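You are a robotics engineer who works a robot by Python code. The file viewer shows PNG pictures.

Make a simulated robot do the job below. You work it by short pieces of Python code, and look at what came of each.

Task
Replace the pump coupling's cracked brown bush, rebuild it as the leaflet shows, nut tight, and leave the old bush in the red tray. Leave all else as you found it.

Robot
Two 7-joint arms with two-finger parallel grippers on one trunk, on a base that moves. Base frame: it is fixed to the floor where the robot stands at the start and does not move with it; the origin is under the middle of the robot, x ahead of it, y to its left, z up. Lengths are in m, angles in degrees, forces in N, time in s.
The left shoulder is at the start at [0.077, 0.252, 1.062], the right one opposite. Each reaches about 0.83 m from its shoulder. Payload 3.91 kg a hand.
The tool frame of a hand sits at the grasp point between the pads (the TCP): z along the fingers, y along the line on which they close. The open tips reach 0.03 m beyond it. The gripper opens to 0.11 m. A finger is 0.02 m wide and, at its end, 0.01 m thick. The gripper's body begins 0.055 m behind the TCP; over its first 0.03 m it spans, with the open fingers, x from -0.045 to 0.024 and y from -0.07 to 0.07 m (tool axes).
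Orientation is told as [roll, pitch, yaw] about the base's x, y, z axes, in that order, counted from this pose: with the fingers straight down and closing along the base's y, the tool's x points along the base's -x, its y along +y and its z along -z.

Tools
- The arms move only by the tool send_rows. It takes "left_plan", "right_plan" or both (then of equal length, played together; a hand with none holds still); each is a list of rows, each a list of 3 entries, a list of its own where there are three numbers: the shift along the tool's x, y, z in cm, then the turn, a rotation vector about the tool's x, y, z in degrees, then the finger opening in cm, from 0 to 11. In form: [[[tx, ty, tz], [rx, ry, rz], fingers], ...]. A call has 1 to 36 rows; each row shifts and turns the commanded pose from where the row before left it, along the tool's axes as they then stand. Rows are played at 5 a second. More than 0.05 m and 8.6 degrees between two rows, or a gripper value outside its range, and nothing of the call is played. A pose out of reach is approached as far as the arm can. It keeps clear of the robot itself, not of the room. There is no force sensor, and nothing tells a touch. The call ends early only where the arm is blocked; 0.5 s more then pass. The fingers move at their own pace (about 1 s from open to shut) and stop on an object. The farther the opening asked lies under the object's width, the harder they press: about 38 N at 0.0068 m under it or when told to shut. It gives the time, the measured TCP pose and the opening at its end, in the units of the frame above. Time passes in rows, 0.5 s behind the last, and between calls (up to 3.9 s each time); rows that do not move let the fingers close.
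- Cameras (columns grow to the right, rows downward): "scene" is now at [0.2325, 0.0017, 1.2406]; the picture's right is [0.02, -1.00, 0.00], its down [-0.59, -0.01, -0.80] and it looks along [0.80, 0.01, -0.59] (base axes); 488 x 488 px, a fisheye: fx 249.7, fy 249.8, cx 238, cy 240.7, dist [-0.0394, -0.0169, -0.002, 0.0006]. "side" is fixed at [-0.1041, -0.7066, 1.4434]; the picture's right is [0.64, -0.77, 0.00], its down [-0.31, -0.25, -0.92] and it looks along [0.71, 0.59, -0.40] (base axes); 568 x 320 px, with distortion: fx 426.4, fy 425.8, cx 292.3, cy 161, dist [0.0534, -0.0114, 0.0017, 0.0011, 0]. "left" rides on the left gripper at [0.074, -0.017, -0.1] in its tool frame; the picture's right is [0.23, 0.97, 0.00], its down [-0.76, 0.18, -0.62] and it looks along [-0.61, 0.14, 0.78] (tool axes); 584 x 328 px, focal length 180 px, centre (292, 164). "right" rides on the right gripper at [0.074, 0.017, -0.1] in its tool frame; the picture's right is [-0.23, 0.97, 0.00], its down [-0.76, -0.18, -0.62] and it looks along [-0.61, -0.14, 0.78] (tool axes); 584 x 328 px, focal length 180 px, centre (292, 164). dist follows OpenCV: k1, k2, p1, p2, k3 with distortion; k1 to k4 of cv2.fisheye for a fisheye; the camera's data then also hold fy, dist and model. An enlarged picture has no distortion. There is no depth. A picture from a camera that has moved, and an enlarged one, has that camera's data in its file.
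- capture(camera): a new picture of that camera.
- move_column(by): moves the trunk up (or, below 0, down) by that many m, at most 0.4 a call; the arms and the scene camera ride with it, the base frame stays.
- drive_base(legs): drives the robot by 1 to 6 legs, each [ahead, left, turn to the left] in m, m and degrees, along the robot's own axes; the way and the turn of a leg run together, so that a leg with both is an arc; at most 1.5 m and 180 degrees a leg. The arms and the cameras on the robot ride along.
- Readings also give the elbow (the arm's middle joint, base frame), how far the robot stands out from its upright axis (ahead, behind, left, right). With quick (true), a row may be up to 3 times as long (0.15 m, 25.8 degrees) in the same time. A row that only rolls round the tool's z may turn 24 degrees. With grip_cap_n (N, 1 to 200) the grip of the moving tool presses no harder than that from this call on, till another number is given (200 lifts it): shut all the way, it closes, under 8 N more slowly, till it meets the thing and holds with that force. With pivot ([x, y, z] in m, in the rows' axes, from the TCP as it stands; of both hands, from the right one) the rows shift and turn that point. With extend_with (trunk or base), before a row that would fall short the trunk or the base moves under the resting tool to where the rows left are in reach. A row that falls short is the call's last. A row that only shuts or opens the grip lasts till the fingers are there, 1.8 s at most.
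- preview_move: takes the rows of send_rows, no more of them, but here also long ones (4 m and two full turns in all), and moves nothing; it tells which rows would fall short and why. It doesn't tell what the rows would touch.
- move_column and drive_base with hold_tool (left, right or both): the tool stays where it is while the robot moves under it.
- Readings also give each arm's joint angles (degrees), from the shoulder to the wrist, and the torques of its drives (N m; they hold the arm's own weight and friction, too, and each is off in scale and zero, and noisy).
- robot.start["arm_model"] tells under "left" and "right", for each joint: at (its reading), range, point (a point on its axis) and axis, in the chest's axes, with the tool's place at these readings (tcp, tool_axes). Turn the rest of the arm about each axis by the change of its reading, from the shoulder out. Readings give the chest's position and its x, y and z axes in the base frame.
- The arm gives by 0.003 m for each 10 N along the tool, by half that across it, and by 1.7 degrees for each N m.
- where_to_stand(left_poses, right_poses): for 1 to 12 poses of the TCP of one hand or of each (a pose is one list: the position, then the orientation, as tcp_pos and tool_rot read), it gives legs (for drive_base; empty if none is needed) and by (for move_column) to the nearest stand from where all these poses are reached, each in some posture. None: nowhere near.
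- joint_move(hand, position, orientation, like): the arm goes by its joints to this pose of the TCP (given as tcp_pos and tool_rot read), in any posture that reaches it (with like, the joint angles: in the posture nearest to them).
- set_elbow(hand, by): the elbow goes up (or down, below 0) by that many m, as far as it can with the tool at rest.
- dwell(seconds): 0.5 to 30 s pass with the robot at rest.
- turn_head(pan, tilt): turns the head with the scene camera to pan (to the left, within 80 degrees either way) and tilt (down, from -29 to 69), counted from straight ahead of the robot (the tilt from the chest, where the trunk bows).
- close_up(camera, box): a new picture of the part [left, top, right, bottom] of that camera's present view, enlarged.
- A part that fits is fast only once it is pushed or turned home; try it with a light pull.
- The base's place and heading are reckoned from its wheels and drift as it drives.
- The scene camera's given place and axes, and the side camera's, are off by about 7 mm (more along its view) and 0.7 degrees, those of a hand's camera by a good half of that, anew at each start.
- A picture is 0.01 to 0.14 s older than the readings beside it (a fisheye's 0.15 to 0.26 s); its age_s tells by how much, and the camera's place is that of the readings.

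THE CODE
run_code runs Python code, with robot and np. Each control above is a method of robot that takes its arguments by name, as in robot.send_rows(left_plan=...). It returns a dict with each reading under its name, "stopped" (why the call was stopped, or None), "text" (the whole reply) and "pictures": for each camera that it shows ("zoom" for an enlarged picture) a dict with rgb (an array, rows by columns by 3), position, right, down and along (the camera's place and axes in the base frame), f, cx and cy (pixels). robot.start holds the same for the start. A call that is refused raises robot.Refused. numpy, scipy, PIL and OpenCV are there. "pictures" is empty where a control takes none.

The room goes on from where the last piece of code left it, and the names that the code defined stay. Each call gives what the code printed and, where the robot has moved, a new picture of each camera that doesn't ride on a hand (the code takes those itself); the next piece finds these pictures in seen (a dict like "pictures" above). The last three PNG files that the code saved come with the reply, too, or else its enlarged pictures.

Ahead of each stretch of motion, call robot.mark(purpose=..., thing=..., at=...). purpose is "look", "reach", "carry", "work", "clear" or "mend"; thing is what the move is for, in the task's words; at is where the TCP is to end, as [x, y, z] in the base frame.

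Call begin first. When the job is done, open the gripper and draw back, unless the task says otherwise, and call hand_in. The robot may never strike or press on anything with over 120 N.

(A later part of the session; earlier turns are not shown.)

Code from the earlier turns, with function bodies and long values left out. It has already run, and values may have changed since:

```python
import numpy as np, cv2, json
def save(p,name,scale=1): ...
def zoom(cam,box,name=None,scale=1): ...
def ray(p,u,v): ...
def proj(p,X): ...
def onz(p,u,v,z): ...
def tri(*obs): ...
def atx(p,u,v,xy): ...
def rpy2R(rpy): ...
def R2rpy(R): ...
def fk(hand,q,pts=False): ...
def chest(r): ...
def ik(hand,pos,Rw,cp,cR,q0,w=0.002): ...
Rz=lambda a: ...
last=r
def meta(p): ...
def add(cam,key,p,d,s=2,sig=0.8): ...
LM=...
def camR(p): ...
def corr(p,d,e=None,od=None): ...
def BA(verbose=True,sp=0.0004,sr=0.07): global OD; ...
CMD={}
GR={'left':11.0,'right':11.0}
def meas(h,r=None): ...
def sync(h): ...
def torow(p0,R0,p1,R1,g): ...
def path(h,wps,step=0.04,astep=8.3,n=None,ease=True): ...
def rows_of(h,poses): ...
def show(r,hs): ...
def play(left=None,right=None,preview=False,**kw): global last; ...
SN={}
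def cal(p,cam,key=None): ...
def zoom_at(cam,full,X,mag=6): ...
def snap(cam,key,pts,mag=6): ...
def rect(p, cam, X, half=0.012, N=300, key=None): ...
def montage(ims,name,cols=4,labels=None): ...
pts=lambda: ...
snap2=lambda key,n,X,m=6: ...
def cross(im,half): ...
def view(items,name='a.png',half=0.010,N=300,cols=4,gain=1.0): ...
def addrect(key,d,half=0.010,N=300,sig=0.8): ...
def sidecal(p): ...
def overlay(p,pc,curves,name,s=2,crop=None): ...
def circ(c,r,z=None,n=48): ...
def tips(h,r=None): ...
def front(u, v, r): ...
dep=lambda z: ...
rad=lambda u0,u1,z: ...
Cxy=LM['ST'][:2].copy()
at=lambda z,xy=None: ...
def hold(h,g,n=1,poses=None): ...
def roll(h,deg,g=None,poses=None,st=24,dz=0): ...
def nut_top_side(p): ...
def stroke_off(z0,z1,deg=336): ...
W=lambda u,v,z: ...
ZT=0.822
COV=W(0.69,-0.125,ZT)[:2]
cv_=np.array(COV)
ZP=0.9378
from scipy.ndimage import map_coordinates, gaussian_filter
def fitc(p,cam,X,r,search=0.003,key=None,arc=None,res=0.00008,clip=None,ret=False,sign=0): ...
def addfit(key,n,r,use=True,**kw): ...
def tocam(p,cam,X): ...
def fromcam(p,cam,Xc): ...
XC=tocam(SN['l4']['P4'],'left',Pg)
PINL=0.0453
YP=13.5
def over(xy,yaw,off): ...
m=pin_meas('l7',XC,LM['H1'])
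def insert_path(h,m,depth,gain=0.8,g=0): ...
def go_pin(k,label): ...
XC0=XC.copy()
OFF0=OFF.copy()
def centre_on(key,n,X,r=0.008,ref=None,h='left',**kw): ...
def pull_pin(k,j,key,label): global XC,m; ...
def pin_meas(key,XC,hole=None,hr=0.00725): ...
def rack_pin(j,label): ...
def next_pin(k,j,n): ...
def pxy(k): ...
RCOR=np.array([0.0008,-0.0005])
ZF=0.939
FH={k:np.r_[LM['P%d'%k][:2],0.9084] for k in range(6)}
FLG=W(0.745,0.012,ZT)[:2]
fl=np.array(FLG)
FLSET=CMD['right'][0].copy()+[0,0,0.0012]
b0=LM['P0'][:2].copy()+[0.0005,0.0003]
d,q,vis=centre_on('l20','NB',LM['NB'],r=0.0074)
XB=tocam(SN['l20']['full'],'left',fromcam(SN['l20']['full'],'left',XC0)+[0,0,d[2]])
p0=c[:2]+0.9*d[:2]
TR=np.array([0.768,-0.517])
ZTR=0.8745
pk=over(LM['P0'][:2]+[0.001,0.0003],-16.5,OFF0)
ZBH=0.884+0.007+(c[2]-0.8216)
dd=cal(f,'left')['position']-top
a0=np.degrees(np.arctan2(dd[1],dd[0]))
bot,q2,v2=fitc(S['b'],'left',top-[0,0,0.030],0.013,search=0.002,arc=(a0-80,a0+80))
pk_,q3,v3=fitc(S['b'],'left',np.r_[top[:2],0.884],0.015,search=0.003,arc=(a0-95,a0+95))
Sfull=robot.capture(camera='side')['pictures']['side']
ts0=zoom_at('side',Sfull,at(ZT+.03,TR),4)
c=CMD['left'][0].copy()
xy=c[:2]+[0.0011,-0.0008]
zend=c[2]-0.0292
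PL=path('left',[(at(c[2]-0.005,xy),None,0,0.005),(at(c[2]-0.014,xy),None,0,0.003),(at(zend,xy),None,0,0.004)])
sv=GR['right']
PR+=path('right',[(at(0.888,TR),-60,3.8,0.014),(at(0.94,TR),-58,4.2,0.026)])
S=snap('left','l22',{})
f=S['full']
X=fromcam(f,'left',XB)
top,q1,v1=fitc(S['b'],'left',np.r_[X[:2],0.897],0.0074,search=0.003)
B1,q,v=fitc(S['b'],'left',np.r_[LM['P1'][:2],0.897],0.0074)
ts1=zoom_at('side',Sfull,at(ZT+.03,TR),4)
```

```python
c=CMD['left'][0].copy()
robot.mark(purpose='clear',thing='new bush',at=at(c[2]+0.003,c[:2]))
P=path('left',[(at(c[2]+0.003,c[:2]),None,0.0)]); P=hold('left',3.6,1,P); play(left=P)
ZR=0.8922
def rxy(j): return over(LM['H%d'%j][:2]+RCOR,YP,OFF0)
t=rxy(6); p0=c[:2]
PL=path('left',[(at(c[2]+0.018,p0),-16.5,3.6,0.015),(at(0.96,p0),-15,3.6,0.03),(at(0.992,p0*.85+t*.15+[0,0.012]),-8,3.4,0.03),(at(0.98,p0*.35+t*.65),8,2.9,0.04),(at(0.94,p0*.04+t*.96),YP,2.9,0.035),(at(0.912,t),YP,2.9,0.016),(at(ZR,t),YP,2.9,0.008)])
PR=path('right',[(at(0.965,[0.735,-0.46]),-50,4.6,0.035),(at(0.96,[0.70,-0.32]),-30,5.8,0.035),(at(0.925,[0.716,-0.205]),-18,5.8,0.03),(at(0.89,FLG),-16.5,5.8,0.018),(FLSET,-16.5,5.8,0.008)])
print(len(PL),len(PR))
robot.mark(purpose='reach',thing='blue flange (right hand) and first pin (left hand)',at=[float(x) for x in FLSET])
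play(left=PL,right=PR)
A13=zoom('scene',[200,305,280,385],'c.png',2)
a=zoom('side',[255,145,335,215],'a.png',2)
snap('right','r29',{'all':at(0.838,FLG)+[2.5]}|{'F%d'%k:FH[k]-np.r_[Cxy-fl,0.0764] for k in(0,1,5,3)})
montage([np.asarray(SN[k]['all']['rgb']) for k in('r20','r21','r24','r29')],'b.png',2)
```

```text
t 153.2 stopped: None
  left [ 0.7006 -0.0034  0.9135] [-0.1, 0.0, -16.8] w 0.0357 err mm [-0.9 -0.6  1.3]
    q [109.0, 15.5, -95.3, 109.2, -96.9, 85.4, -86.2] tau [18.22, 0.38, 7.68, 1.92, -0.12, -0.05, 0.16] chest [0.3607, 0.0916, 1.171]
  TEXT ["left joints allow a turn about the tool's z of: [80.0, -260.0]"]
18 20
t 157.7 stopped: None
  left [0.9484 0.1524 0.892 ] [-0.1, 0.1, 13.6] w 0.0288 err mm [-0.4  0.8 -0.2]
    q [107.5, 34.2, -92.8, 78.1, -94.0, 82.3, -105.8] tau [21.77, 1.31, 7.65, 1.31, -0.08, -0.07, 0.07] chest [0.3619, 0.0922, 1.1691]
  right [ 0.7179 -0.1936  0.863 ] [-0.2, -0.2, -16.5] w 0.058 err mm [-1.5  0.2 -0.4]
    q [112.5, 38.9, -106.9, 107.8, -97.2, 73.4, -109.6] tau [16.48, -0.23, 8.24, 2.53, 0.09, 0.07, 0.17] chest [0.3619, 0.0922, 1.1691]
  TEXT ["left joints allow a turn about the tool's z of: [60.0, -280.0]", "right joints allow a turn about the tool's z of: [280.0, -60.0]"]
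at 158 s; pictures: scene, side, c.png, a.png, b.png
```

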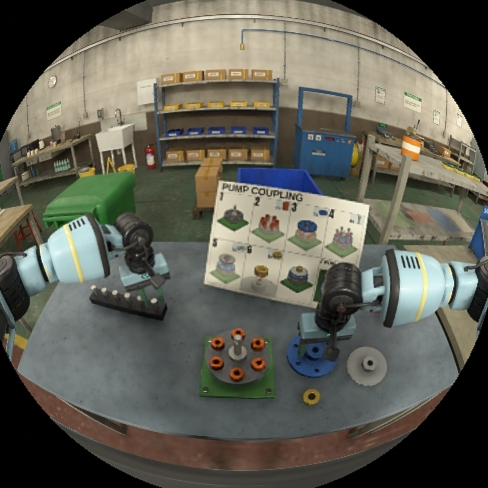

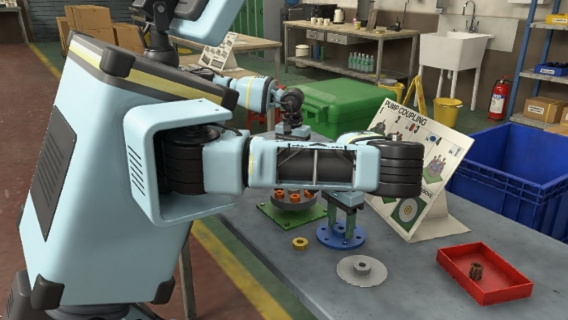

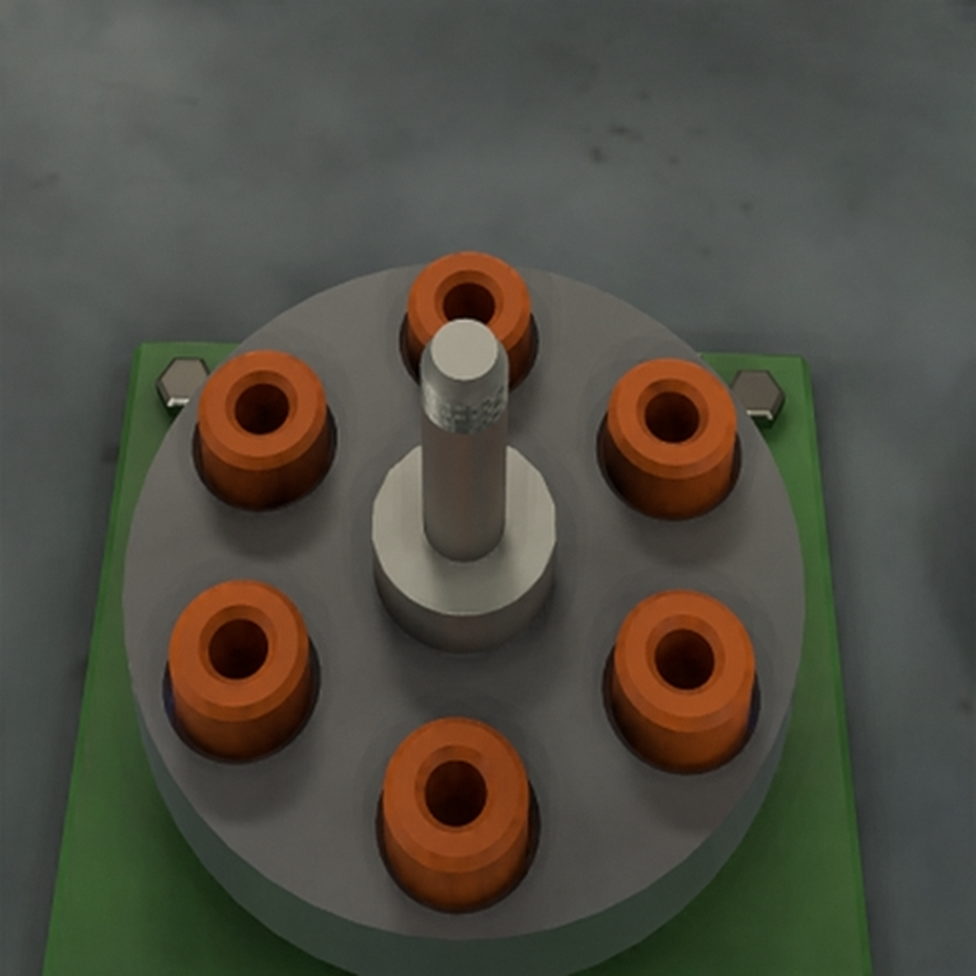

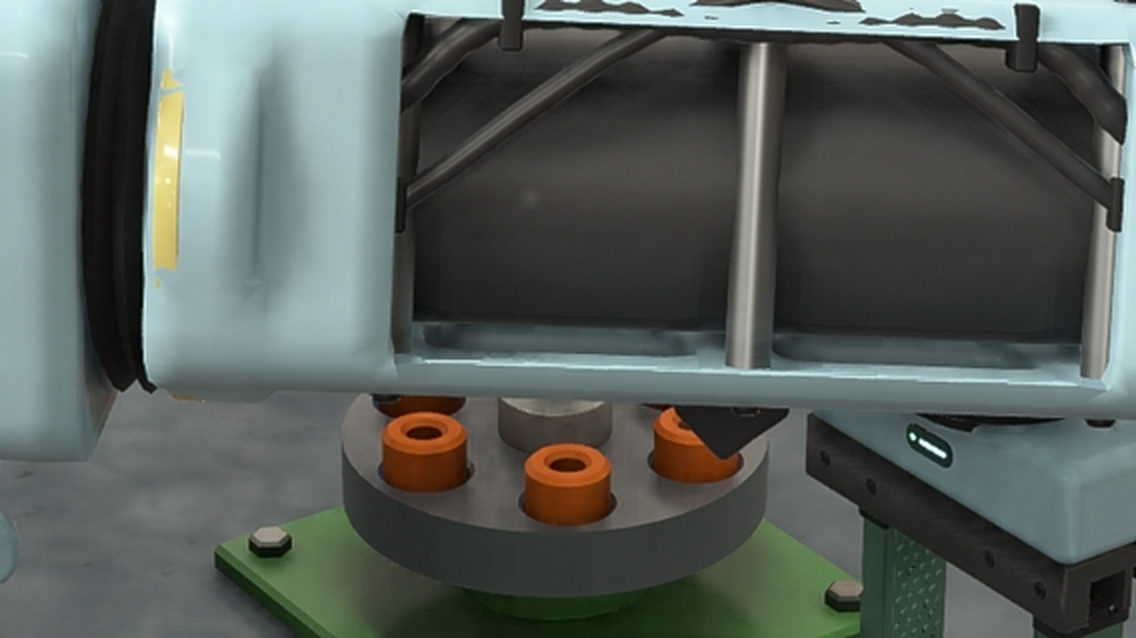

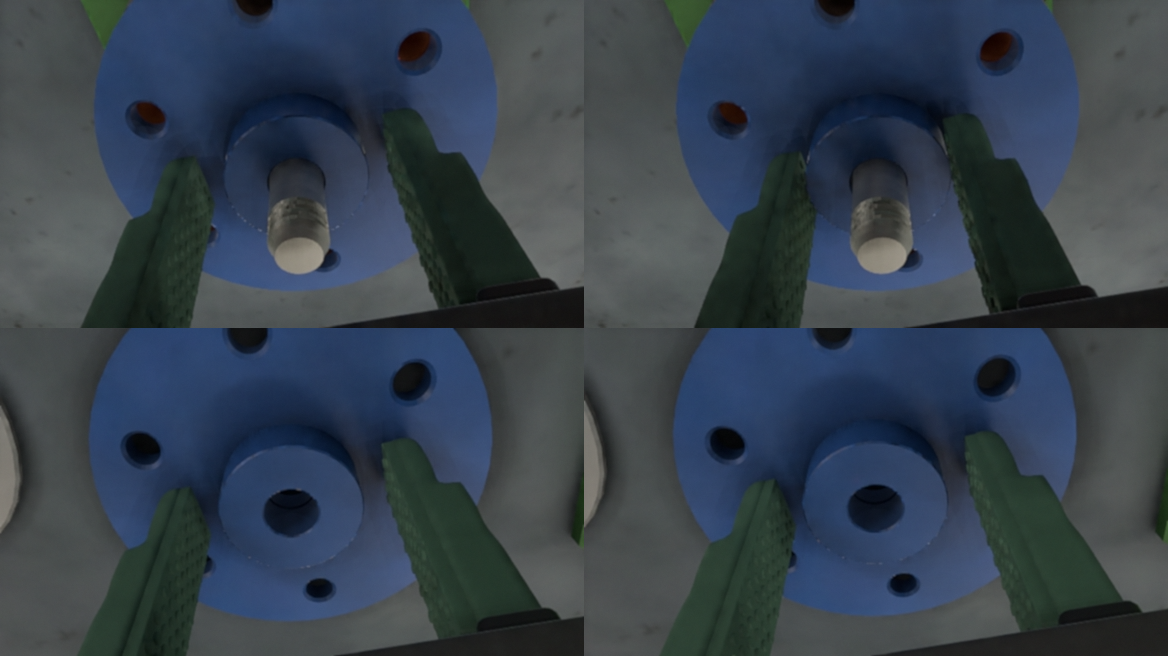

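```python
robot.mark(purpose='carry',thing='blue flange',at=at(ZF))
play(right=hold('right',0.0,1)); ZFG2=last['right_tcp_pos'][2]
snap('right','r30',{'all':at(0.838,FLG)+[2.5]})
YF=-17.2; cf=Cxy+[0.0006,0.0003]
P=path('right',[(at(0.875,FLG),-16.5,0,0.012),(at(0.94,FLG),-16.5,0,0.03),(at(1.0,Cxy*.2+fl*.8),-16.7,0,0.035),(at(1.018,Cxy*.6+fl*.4),-17,0,0.035),(at(1.016,Cxy*.93+fl*.07),YF,0,0.03),(at(ZF+0.066,cf),YF,0,0.008)])
play(right=P)
zf=0.9084+(last['right_tcp_pos'][2]-ZFG2)-0.0764; print('flange top',zf)
S=snap('right','r31',{'all':at(zf+0.007)+[2.5],'FL':LM['FL'],'FR':LM['FR']}|{'F%d'%k:np.r_[FH[k][:2],zf] for k in(0,1,5,3)})
a=zoom('side',[255,135,335,205],'a.png',2)
A14=zoom('scene',[200,305,280,385],'c.png',2)
def ring(pts):
    ks=list(pts); Q=np.array([pts[k][:2] for k in ks]); M=np.array([LM['P%d'%k][:2]-Cxy for k in ks])
    Qc=Q-Q.mean(0); Mc=M-M.mean(0); ang=np.arctan2((Mc[:,0]*Qc[:,1]-Mc[:,1]*Qc[:,0]).sum(),(Mc*Qc).sum()); sc=np.sqrt((Qc**2).sum()/(Mc**2).sum())
    R=np.array([[np.cos(ang),-np.sin(ang)],[np.sin(ang),np.cos(ang)]]); c=Q.mean(0)-sc*R@M.mean(0)
    print('ring: centre off mm',((c-Cxy)*1e3).round(2),'angle',np.degrees(ang).round(2),'scale',sc.round(4),'res',(np.abs(Qc-sc*Mc@R.T).max()*1e3).round(2)); return c,np.degrees(ang)
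ims=[];pts={}
for k in(0,1,5,3):
    pts[k],q,v=fitc(S['F%d'%k],'right',np.r_[FH[k][:2],zf],0.00665); ims.append(v)
ring(pts); pts={}
for k in(0,1,5):
    pts[k],q,v=fitc(A14,'scene',np.r_[FH[k][:2],zf],0.00665); ims.append(v)
ring(pts); pts={}
for k in(0,1,5):
    pts[k],q,v=fitc(A14,'scene',np.r_[FH[k][:2],0.897],0.0074); ims.append(v)
print('bushes'); ring({k:fitc(A13,'scene',np.r_[FH[k][:2],0.897],0.0074)[0] for k in(0,1,2,4,5)})
montage(ims,'b.png')
```

```text
t 159.3 stopped: None
  right [ 0.7179 -0.1938  0.8628] [-0.2, -0.2, -16.5] w 0.0434 err mm [-1.5  0.  -0.6]
    q [112.5, 38.9, -106.9, 107.9, -97.2, 73.4, -109.6] tau [17.79, 0.37, 9.78, 2.31, 0.12, 0.13, 0.29] chest [0.3621, 0.092, 1.1691]
  TEXT ["right joints allow a turn about the tool's z of: [280.0, -60.0]"]
t 162.6 stopped: None
  right [ 0.7462 -0.0158  1.0064] [0.2, -0.1, -17.0] w 0.0434 err mm [ 0.7 -0.7  1.4]
    q [124.5, 13.2, -96.3, 99.5, -80.6, 84.4, -94.0] tau [19.11, 1.71, 10.77, 0.78, 0.2, 0.07, 0.24] chest [0.3612, 0.0916, 1.1719]
  TEXT ["right joints allow a turn about the tool's z of: [290.0, -80.0]"]
flange top 0.9756
ring: centre off mm [ 2.71 -1.21] angle -0.01 scale 0.9951 res 0.15
ring: centre off mm [ 0.94 -0.55] angle 0.04 scale 1.0004 res 0.05
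bushes
ring: centre off mm [-0.35 -0.26] angle -0.06 scale 1.0028 res 0.38
at 163 s; pictures: scene, side, a.png, c.png, b.png
```

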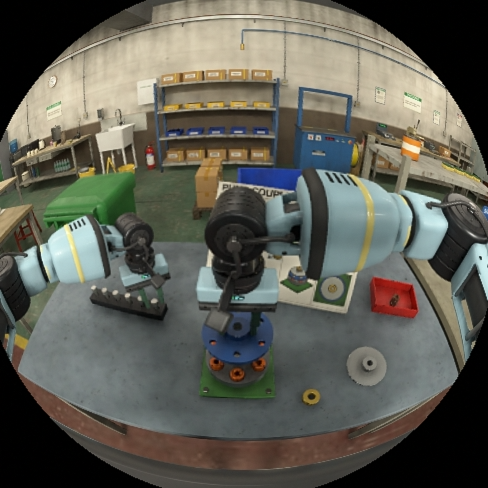

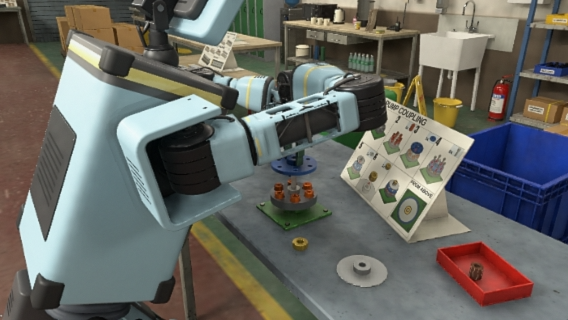

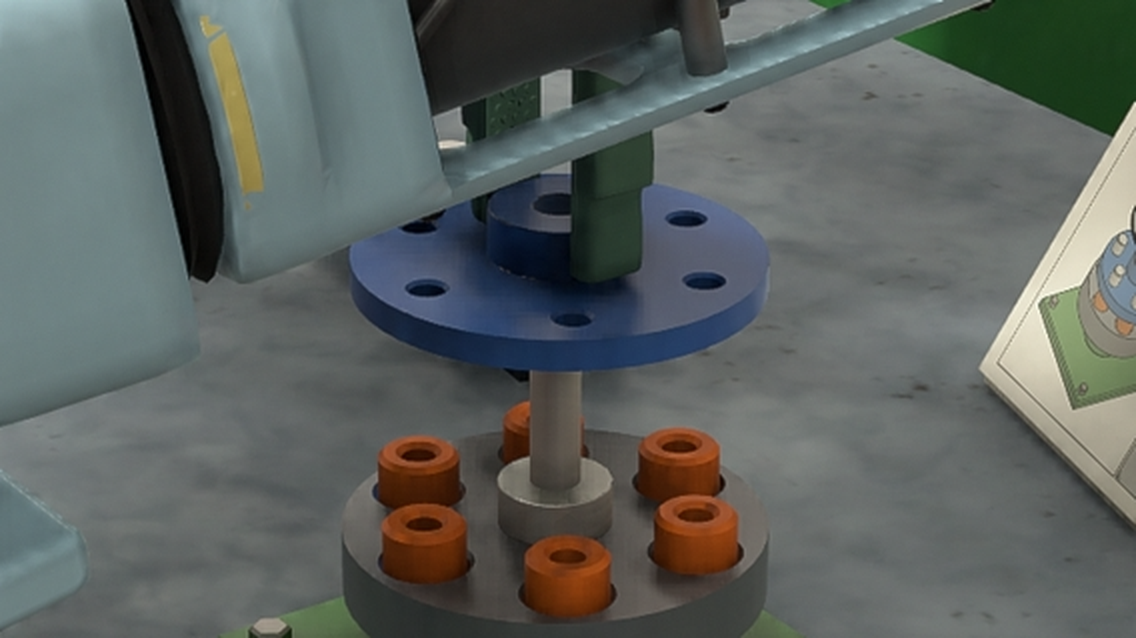

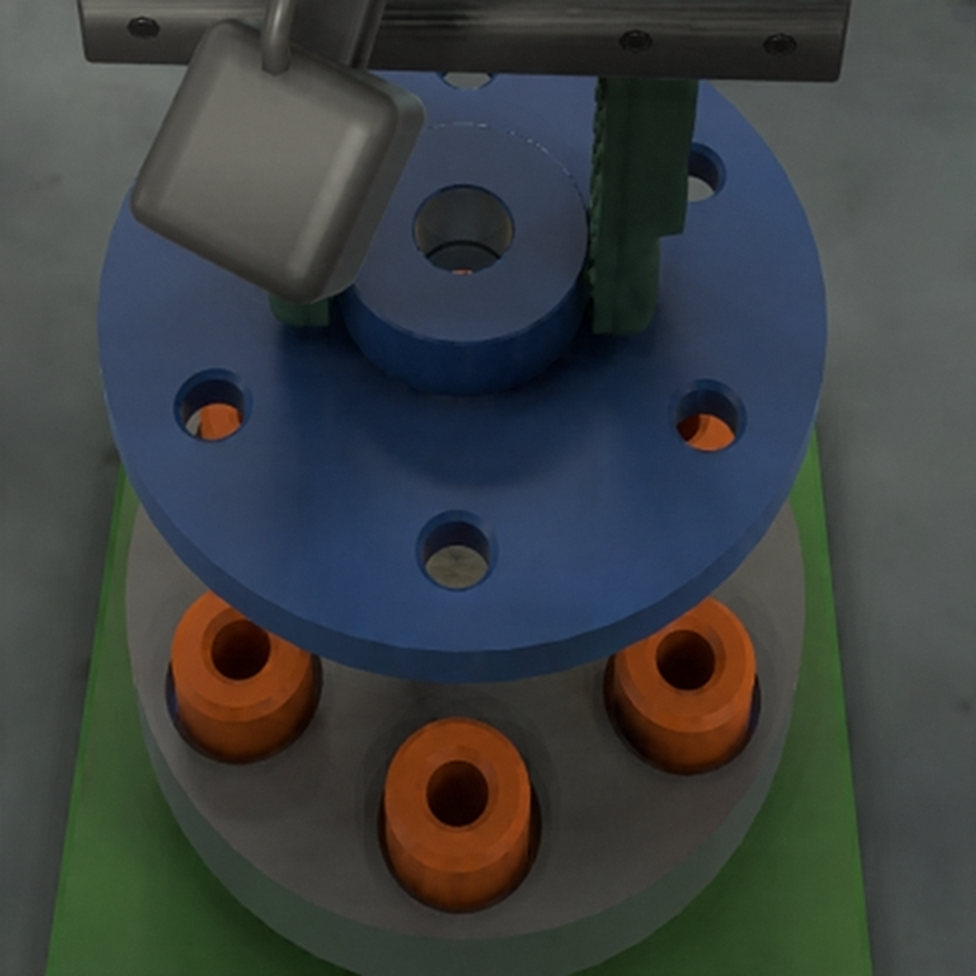

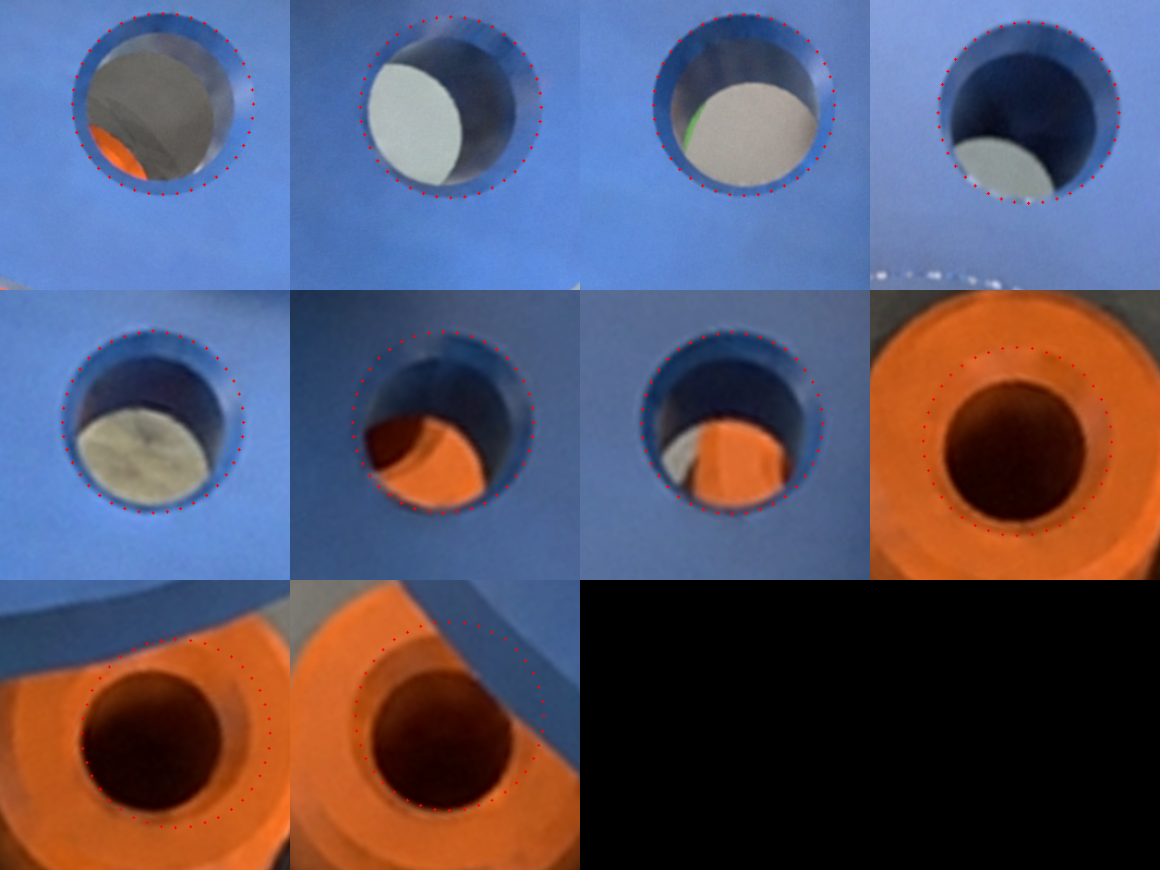

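```python
xy=cf+[-0.0015,0.0005]
P=path('right',[(at(1.001,xy),YF,0,0.004),(at(0.989,xy),YF,0,0.003),(at(0.948,xy),YF,0,0.008),(at(0.9368,xy),YF,0,0.004)])
play(right=P)
S=snap('right','r32',{'ST':LM['ST'],'all':at(0.915)+[2.5]}|{'F%d'%k:FH[k] for k in(0,1,5,3)})
a=zoom('side',[255,145,335,215],'a.png',2)
ims=[];pts={}
for k in(0,1,5):
    pts[k],q,v=fitc(S['F%d'%k],'right',FH[k],0.00665); ims.append(v)
ring(pts); ims.append(addfit('r32','ST',0.006,False))
A15=zoom('scene',[200,305,280,385],'c.png',2)
ring({k:fitc(A15,'scene',FH[k],0.00665)[0] for k in(0,1,5)})
montage(ims,'b.png')
```

```text
t 165.8 stopped: None
  right [ 0.7435 -0.0151  0.9396] [0.1, -0.2, -17.0] w 0.0434 err mm [-0.5 -0.5  2.8]
    q [120.3, 12.5, -101.6, 100.1, -86.3, 78.8, -92.6] tau [18.08, 0.3, 8.67, 1.29, 0.18, -0.06, 0.24] chest [0.3619, 0.091, 1.1682]
  TEXT ["right joints allow a turn about the tool's z of: [290.0, -80.0]"]
ring: centre off mm [ 1.29 -1.09] angle 0.08 scale 1.0005 res 0.05
r32 ST [ 1.28 -0.94  0.  ] 3.92
ring: centre off mm [-0.12 -0.73] angle -0.16 scale 1.0082 res 0.12
at 166 s; pictures: scene, side, a.png, c.png, b.png
```

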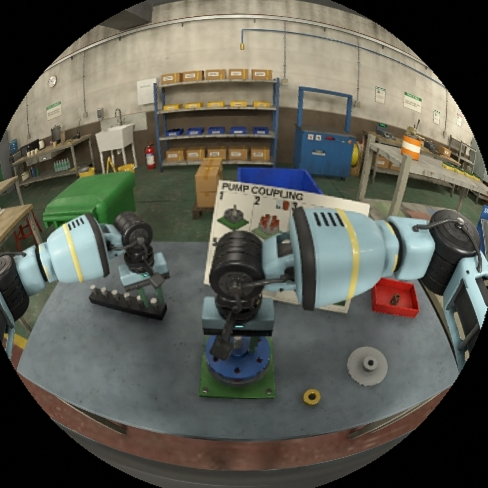

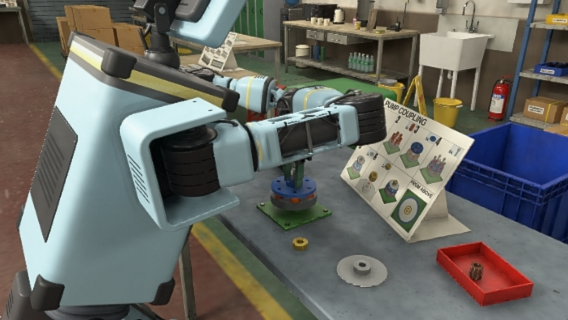

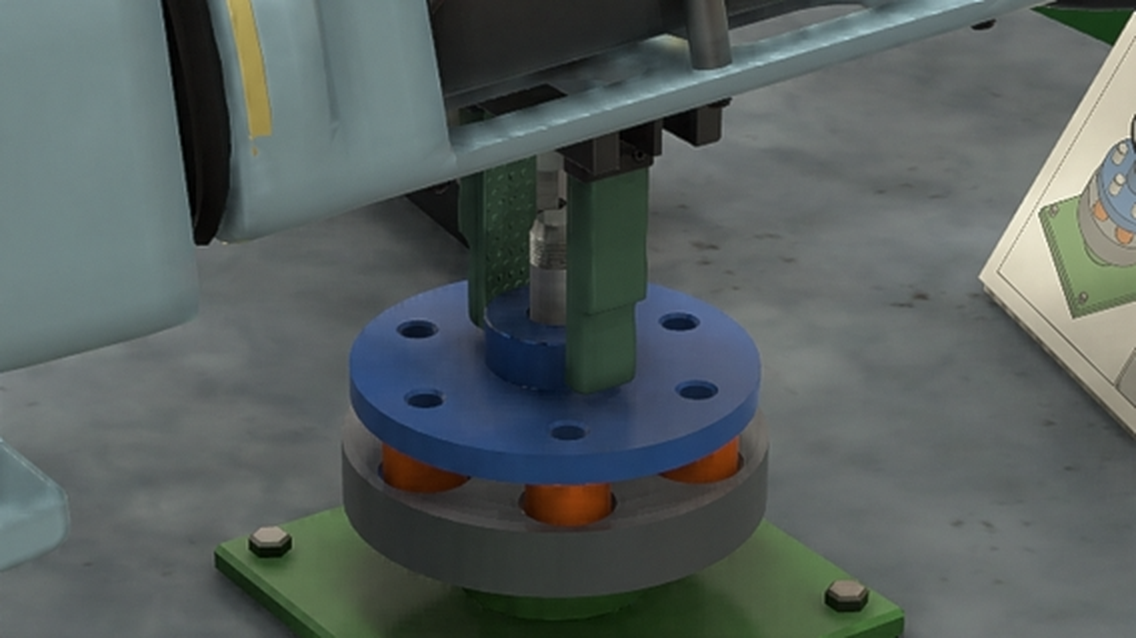

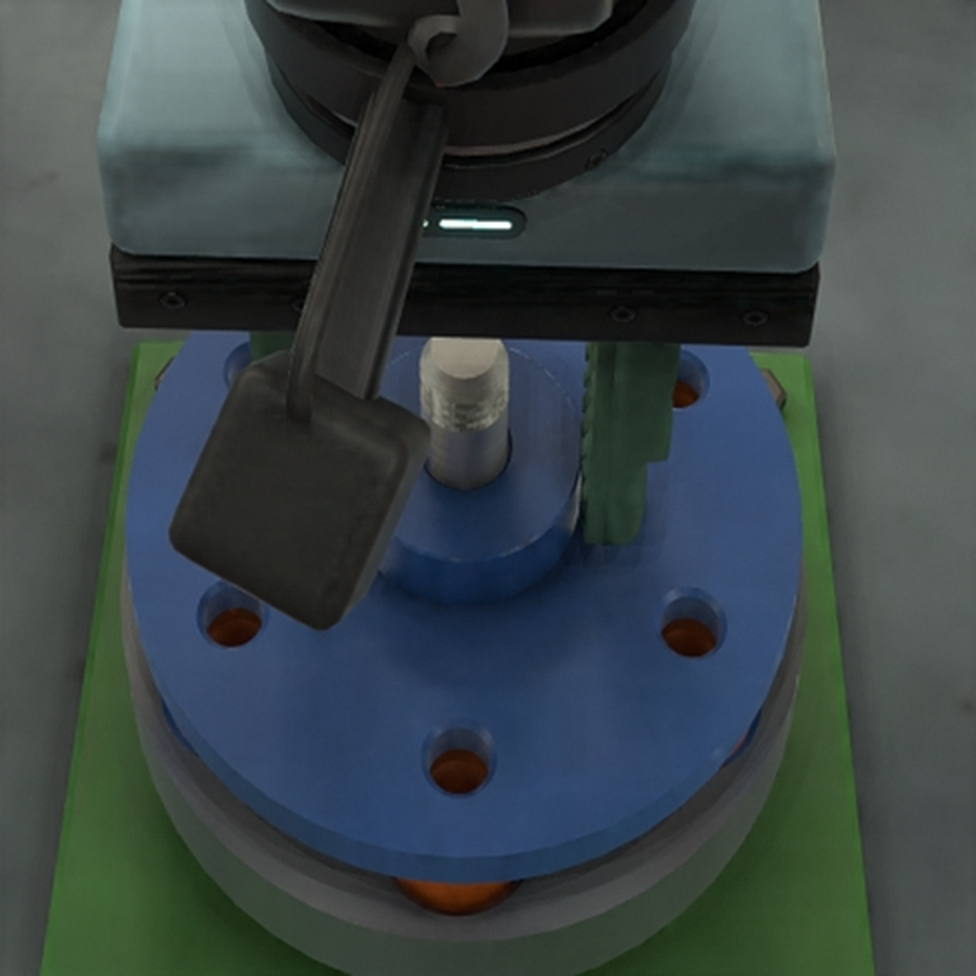

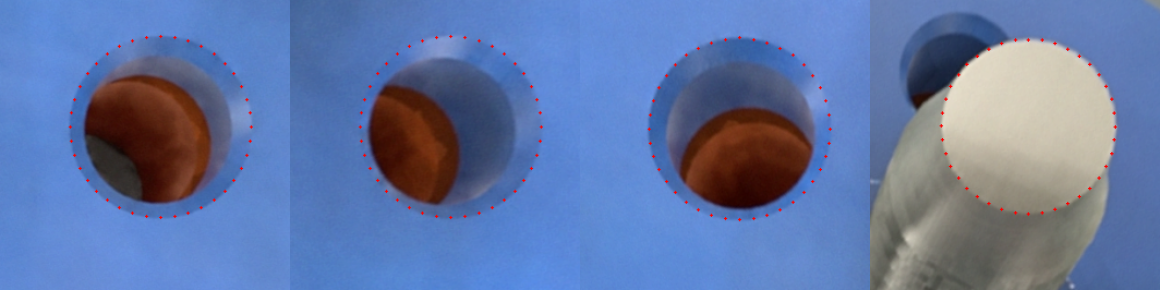

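```python
c=CMD['right'][0].copy()
robot.mark(purpose='clear',thing='blue flange',at=at(1.0,c[:2]))
P=path('right',[(at(c[2]+0.002,c[:2]),None,0.0)]); P=hold('right',5.8,1,P); play(right=P)
robot.mark(purpose='reach',thing='cover',at=at(0.8555,COV))
P=path('right',[(at(0.955,c[:2]),YF,5.8,0.017),(at(0.995,c[:2]),-18,5.8,0.025),(at(1.005,Cxy*.85+cv_*.15),-20,5.6,0.04),(at(0.975,Cxy*.4+cv_*.6),-26,5.4,0.045),(at(0.92,Cxy*.05+cv_*.95),-30,5.4,0.04),(at(0.88,COV),-30,5.4,0.02),(at(0.8555,COV),-30,5.4,0.009)])
play(right=P)
snap('right','r33',{'cov':at(0.835,COV)+[3]})
A16=zoom('scene',[200,305,280,385],'c.png',2)
ring({k:fitc(A16,'scene',FH[k],0.00665)[0] for k in range(6)})
def rack_meas(j):
    key='g%d'%j; S=snap('left',key,{}); f=S['full']; H=LM['H%d'%j]
    S['pin']=zoom_at('left',f,np.r_[H[:2],0.865]); X=fromcam(f,'left',XC0)
    dd=cal(f,'left')['position']-H; a0=np.degrees(np.arctan2(dd[1],dd[0]))
    top,q1,v1=fitc(S['pin'],'left',np.r_[X[:2],0.8762],0.008,search=0.005)
    hc,q2,v2=fitc(S['pin'],'left',np.r_[X[:2],H[2]],0.00725,search=0.004,arc=(a0-100,a0+100))
    print(key,'head-grip',((top-X)*1e3).round(1),round(q1,1),'head-hole',((top-hc)*1e3).round(1),round(q2,1),'hole-model',((hc-H)*1e3).round(1))
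    return dict(top=top,hole=hc,X=X,ims=[v1,v2],key=key)
g=rack_meas(6); montage(g['ims'],'a.png'); save(SN['g6']['pin'],'b.png',1.5)
```

```text
t 167.3 stopped: None
  right [ 0.7435 -0.0151  0.9395] [0.1, -0.1, -17.0] w 0.0587 err mm [-0.5 -0.5  0.7]
    q [120.3, 12.5, -101.6, 100.1, -86.2, 78.8, -92.6] tau [16.78, 1.13, 8.89, 1.5, 0.13, 0.17, 0.26] chest [0.362, 0.091, 1.1681]
  TEXT ["right joints allow a turn about the tool's z of: [290.0, -80.0]"]
t 171.5 stopped: None
  right [ 0.6286 -0.3103  0.8555] [0.4, -0.1, -29.9] w 0.0547 err mm [-0.2  0.   0. ]
    q [114.1, 64.2, -111.8, 119.7, -101.4, 70.7, -108.9] tau [12.39, 0.75, 7.88, 2.77, 0.13, 0.16, 0.22] chest [0.3614, 0.0919, 1.1697]
  TEXT ["right joints allow a turn about the tool's z of: [280.0, -60.0]"]
ring: centre off mm [-0.61 -0.11] angle 0.22 scale 1.0009 res 0.06
g6 head-grip [ 0.  -0.3 -1.1] 4.4 head-hole [-0.9  0.2 30.3] 3.5 hole-model [ 0.2 -0.3  0. ]
at 172 s; pictures: scene, side, c.png, a.png, b.png
```

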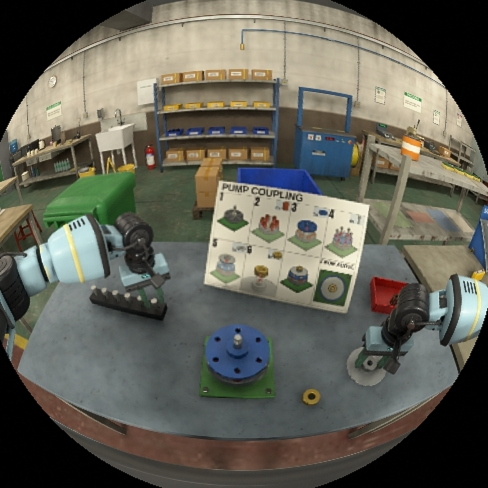

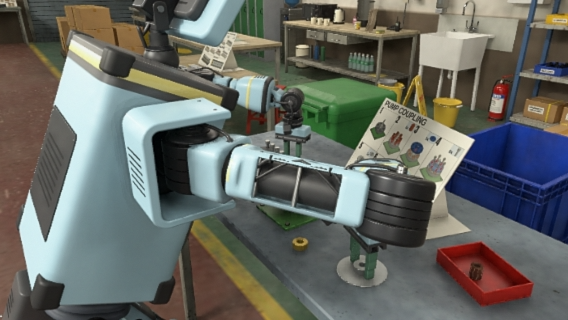

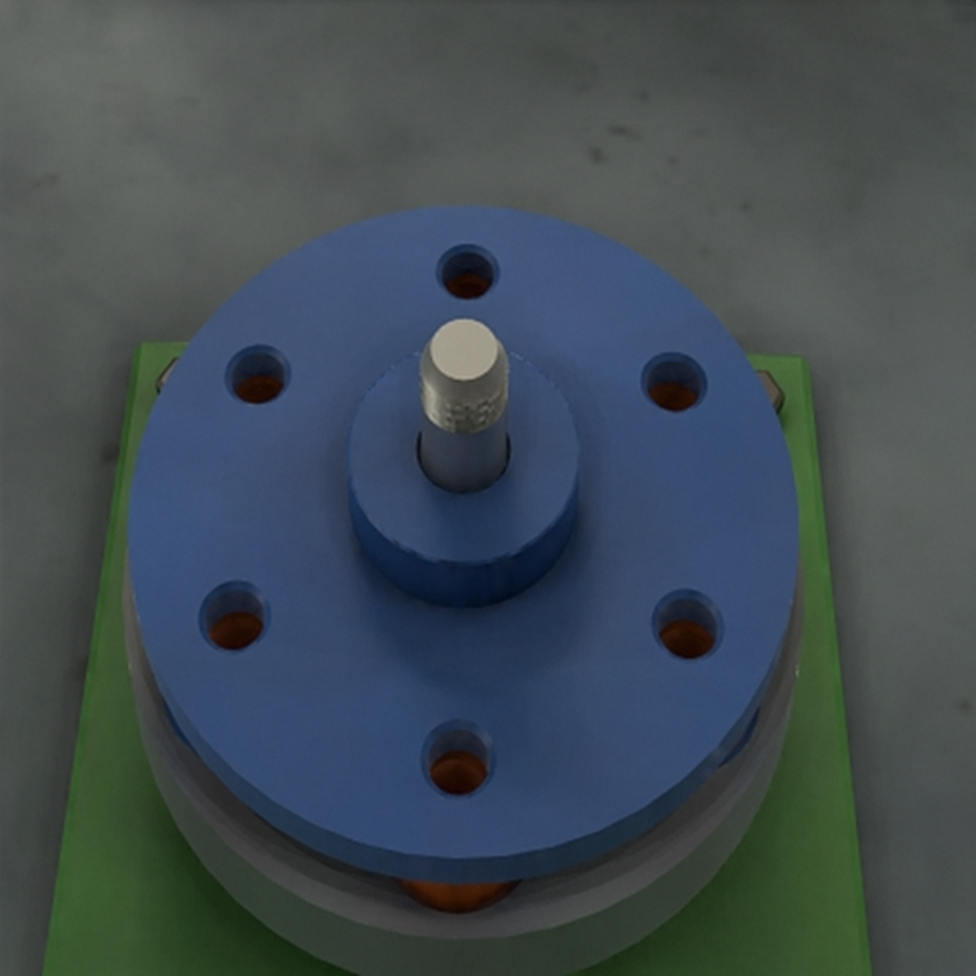

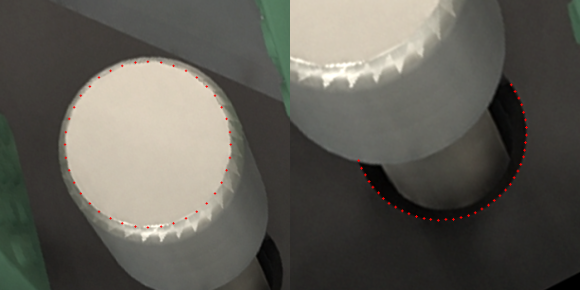

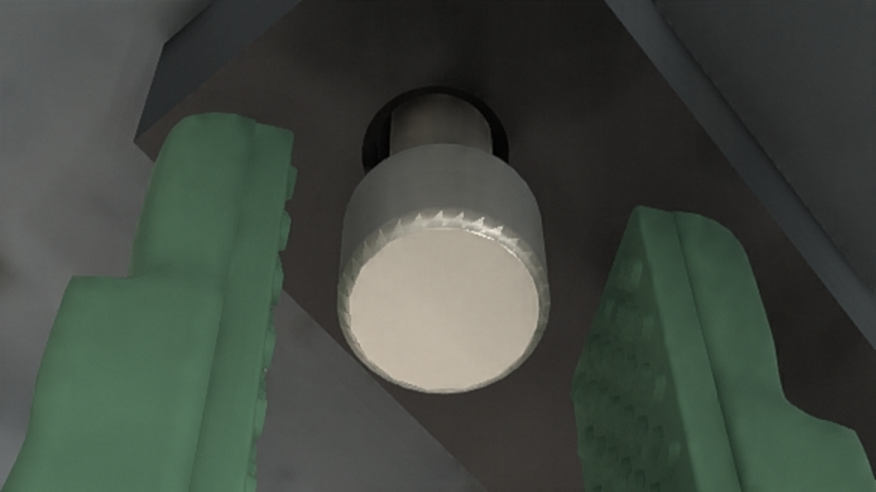

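```python
FCOR=np.array([0.0012,0.0003])
def fetch_pin(g,k,label):
    global XC,m
    d=g['top']-g['X']; assert np.hypot(*d[:2])<0.004
    f=SN[g['key']]['full']; XC=tocam(f,'left',g['X']+[0,0,d[2]])
    c=CMD['left'][0].copy(); p0=c[:2]+0.8*d[:2]
    h=over(FH[k][:2]+FCOR,YP,OFF0); zh=FH[k][2]+0.008+PINL+(c[2]-0.8762)
    robot.mark(purpose='carry',thing=label,at=at(ZP,h))
    P=path('left',[(at(c[2],p0),YP,GR['left'])]) if np.hypot(*d[:2])>0.0005 else None
    P=hold('left',0.0,1,P); p0=P[-1][0][:2]
    zc=1.032 if k==1 else 1.003
    sv=CMD['left'],GR['left']; CMD['left']=(P[-1][0],P[-1][1]); GR['left']=0.0
    P+=path('left',[(at(c[2]+0.007,p0),YP,0,0.007),(at(c[2]+0.026,p0),YP,0,0.01),(at(0.95,p0*.94+h*.06),YP,0,0.03),(at(zc,p0*.55+h*.45),YP,0,0.046),(at(zc+0.002,p0*.07+h*.93),YP,0,0.044),(at(zc-0.008,h),YP,0,0.015),(at(zh,h),YP,0,0.012)])
    CMD['left'],GR['left']=sv
    r=play(left=P); assert r['stopped'] is None and 0.014<r['left_gripper_width']<0.019
    m=pin_meas('f%d'%k,XC,FH[k],hr=0.00665); return g['ims']+m['ims']
ims=fetch_pin(g,1,'pin 1 of 6'); montage(ims,'a.png',5); save(SN['f1']['pin'],'b.png',1.5)
```

```text
t 176.2 stopped: None
  left [ 0.7116 -0.0474  0.9785] [-0.1, 0.1, 13.6] w 0.0164 err mm [-0.5  1.   0.8]
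    q [116.1, 8.6, -90.9, 99.8, -88.3, 89.0, -59.0] tau [19.03, 1.01, 8.25, 1.07, -0.01, -0.08, 0.18] chest [0.3614, 0.0918, 1.1694]
  TEXT ["left joints allow a turn about the tool's z of: [110.0, -230.0]"]
f1 top [ 0.7094 -0.0477  0.9622] 2.3 tip-top mm [  0.22  -0.34 -45.3 ] 2.9
   hole-model mm [0.7  1.46 0.  ] 2.4 hole-tip [ 1.12  0.82 -8.48]
at 176 s; pictures: scene, side, a.png, b.png
```

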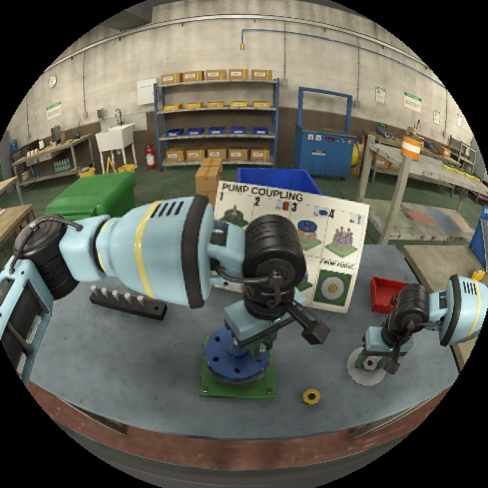

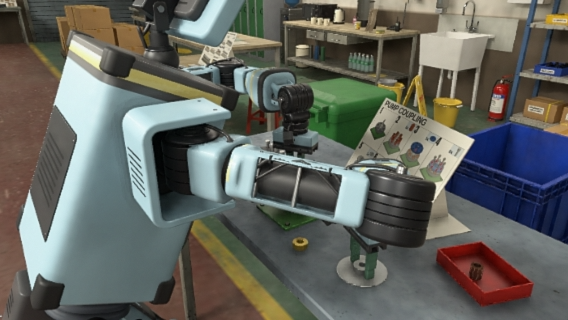

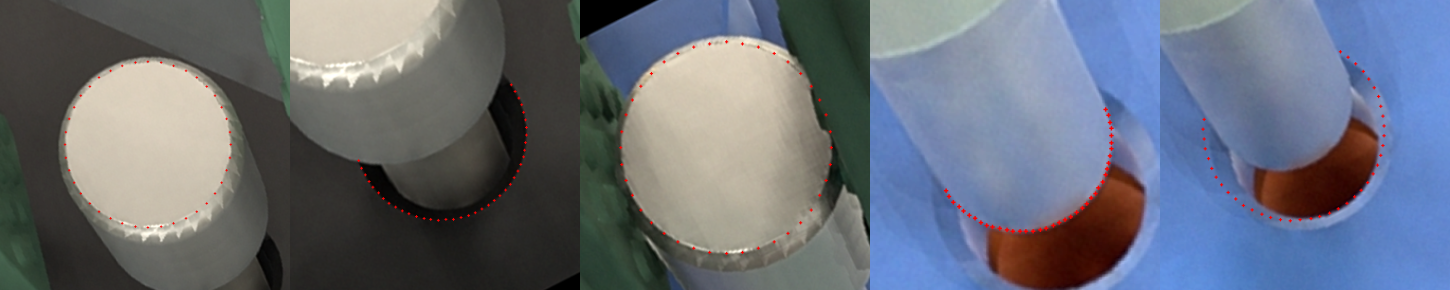

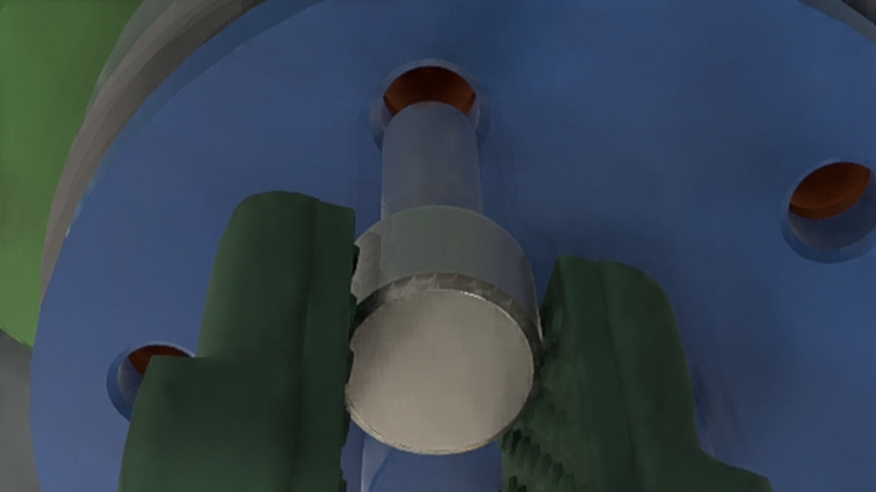

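```python
def scoremap(p,cam,X,r,arc,search,step=0.0001,res=0.00008):
    half=r+search+0.001; N=int(2*half/res); im=rect(p,cam,X,half,N).astype(np.float32); k=2*half/N
    g=cv2.GaussianBlur(im,(0,0),1.4); gy=np.gradient(g,axis=0); gx=np.gradient(g,axis=1)
    t=np.radians(np.linspace(arc[0],arc[1],100)); dy=-np.cos(t); dx=-np.sin(t); c0=(N-1)/2
    s=np.arange(-search,search+1e-9,step); ox,oy=np.meshgrid(s,s,indexing='ij')
    Y=(c0-ox.ravel()[:,None]/k+dy*r/k).astype(np.float32); Xx=(c0-oy.ravel()[:,None]/k+dx*r/k).astype(np.float32)
    G=cv2.remap(gy,Xx,Y,cv2.INTER_LINEAR)*dy[None,:,None]+cv2.remap(gx,Xx,Y,cv2.INTER_LINEAR)*dx[None,:,None]
    T=cv2.remap(gy,Xx,Y,cv2.INTER_LINEAR)*dx[None,:,None]-cv2.remap(gx,Xx,Y,cv2.INTER_LINEAR)*dy[None,:,None]
    m=np.maximum(np.linalg.norm(G,axis=2)-2*np.linalg.norm(T,axis=2),0)
    return np.minimum(np.sqrt(m),1.3).mean(1).reshape(ox.shape),s
def fitm(p,cam,X,circles,search=0.003):
    X=np.array(X,float); tot=0
    for dz,r,arc in circles:
        sc,s=scoremap(p,cam,X+[0,0,dz],r,arc,search); tot=tot+sc
    tot=gaussian_filter(tot,0.7); i,j=np.unravel_index(tot.argmax(),tot.shape); P=X+[s[i],s[j],0]
    half=circles[0][1]+0.004; N=290; im=rect(p,cam,P,half,N).astype(float); vis=np.clip(im*(220/np.percentile(im,99)),0,255).astype(np.uint8); q=cal(p,cam)
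    for dz,r,arc in circles:
        for t in np.radians(np.linspace(arc[0],arc[1],24)):
            Y=P+[r*np.cos(t),r*np.sin(t),dz]; Y=q['position']+(Y-q['position'])*(P[2]-q['position'][2])/(Y[2]-q['position'][2])
            cv2.circle(vis,(int(round((N-1)/2-(Y[1]-P[1])*N/2/half)),int(round((N-1)/2-(Y[0]-P[0])*N/2/half))),1,(255,0,0),-1)
    return P,float(tot.max()/np.median(tot)),vis
HOLE=lambda a:[(0,0.00665,a),(-0.0012,0.00545,a)]
def flange_hole(key,k,m,done=()):
    S=SN[key]; f=S['full']; dd=cal(f,'left')['position']-m['top']; a0=np.degrees(np.arctan2(dd[1],dd[0]))
    hc,q,v=fitm(S['hole'],'left',np.r_[m['tip'][:2],FH[k][2]],HOLE((a0-120,a0+120))); ims=[v]
    print('  own fit: off model',((hc-FH[k])*1e3).round(2),round(q,1))
    for kk in range(6):
        if kk==k: continue
        X=LM['P%d'%kk] if kk in done else FH[kk]
        z=zoom_at('left',f,X)
        if z is None: continue
        P,qq,v=fitm(z,'left',X,[(0,0.008,(0,356))] if kk in done else HOLE((0,356))); ims.append(v); print('  ',kk,((P-X)*1e3).round(2),round(qq,1))
    z=zoom_at('left',f,LM['ST'])
    if z is not None:
        P,qq,v=fitm(z,'left',LM['ST'],[(0,0.006,(0,356))]); print('   ST',((P-LM['ST'])*1e3).round(2),round(qq,1))
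    m['hole']=hc; print('  hole-tip',((hc-m['tip'])*1e3).round(2)); return ims
montage(flange_hole('f1',1,m),'a.png',3)
```

```text
own fit: off model [-0.02  0.85  0.  ] 5.3
   0 [0.2 1.  0. ] 5.3
   2 [0.1 0.8 0. ] 4.6
   3 [-0.9  0.6  0. ] 2.1
   4 [ 1.6 -1.9  0. ] 2.0
   5 [0.2 1.  0. ] 5.7
   ST [0.6 0.8 0. ] 2.5
  hole-tip [ 0.4   0.2  -8.48]
at 176 s; pictures: a.png
```

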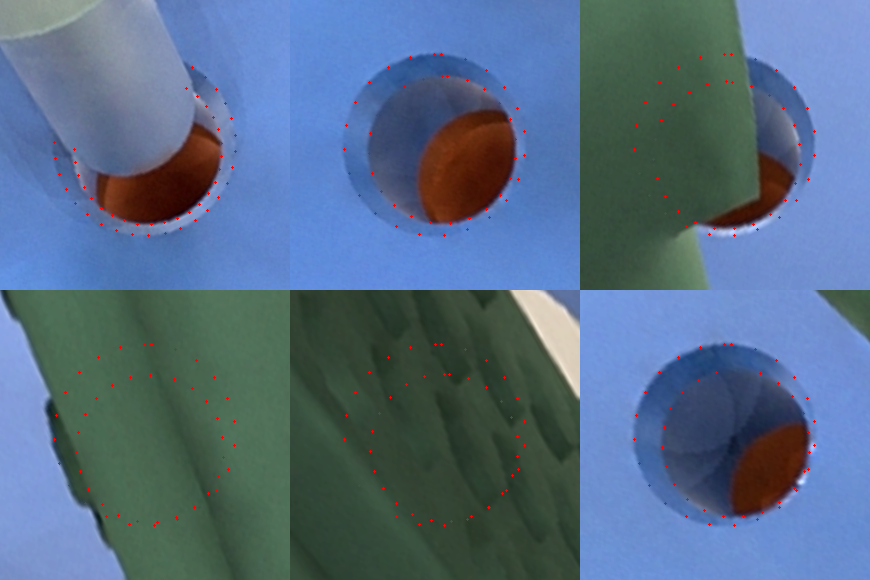

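```python
DONE=[]
def seat_pin(k,label):
    assert np.hypot(*(m['hole']-m['tip'])[:2])<0.0025
    c=CMD['left'][0].copy(); d=m['hole']-m['tip']; xy=c[:2]+0.9*d[:2]; z0=c[2]+d[2]; ze=z0-0.0335
    robot.mark(purpose='work',thing=label+' (insert)',at=at(ze,xy))
    P=path('left',[(at(z0+0.004,xy),None,0,0.005),(at(z0-0.002,xy),None,0,0.003),(at(z0-0.014,xy),None,0,0.004),(at(z0-0.029,xy),None,0,0.005),(at(ze,xy),None,0,0.0045)])
    r=play(left=P); S=snap('left','s%d'%k,{}); f=S['full']; X=fromcam(f,'left',XC); S['pin']=zoom_at('left',f,X-[0,0,0.006])
    top,q,v=fitc(S['pin'],'left',X,0.008,search=0.003); print('  head top',top,'slip',((top-X)*1e3).round(2),round(q,1))
    return r,top,X
r,top,X=seat_pin(1,'pin 1 of 6'); save(SN['s1']['pin'],'b.png',1.5)
```

```text
t 178.6 stopped: None
  left [ 0.712  -0.0486  0.9383] [-0.2, 0.1, 13.6] w 0.0164 err mm [-0.4 -0.4  2.6]
    q [112.5, 8.6, -93.9, 99.4, -92.4, 85.9, -59.1] tau [16.58, 0.53, 6.29, 1.15, -0.16, 0.11, 0.17] chest [0.361, 0.0918, 1.1695]
  TEXT ["left joints allow a turn about the tool's z of: [110.0, -230.0]"]
  head top [ 0.7101 -0.048   0.9211] slip [-0.2 -0.1  0. ] 2.3
at 179 s; pictures: scene, side, b.png
```

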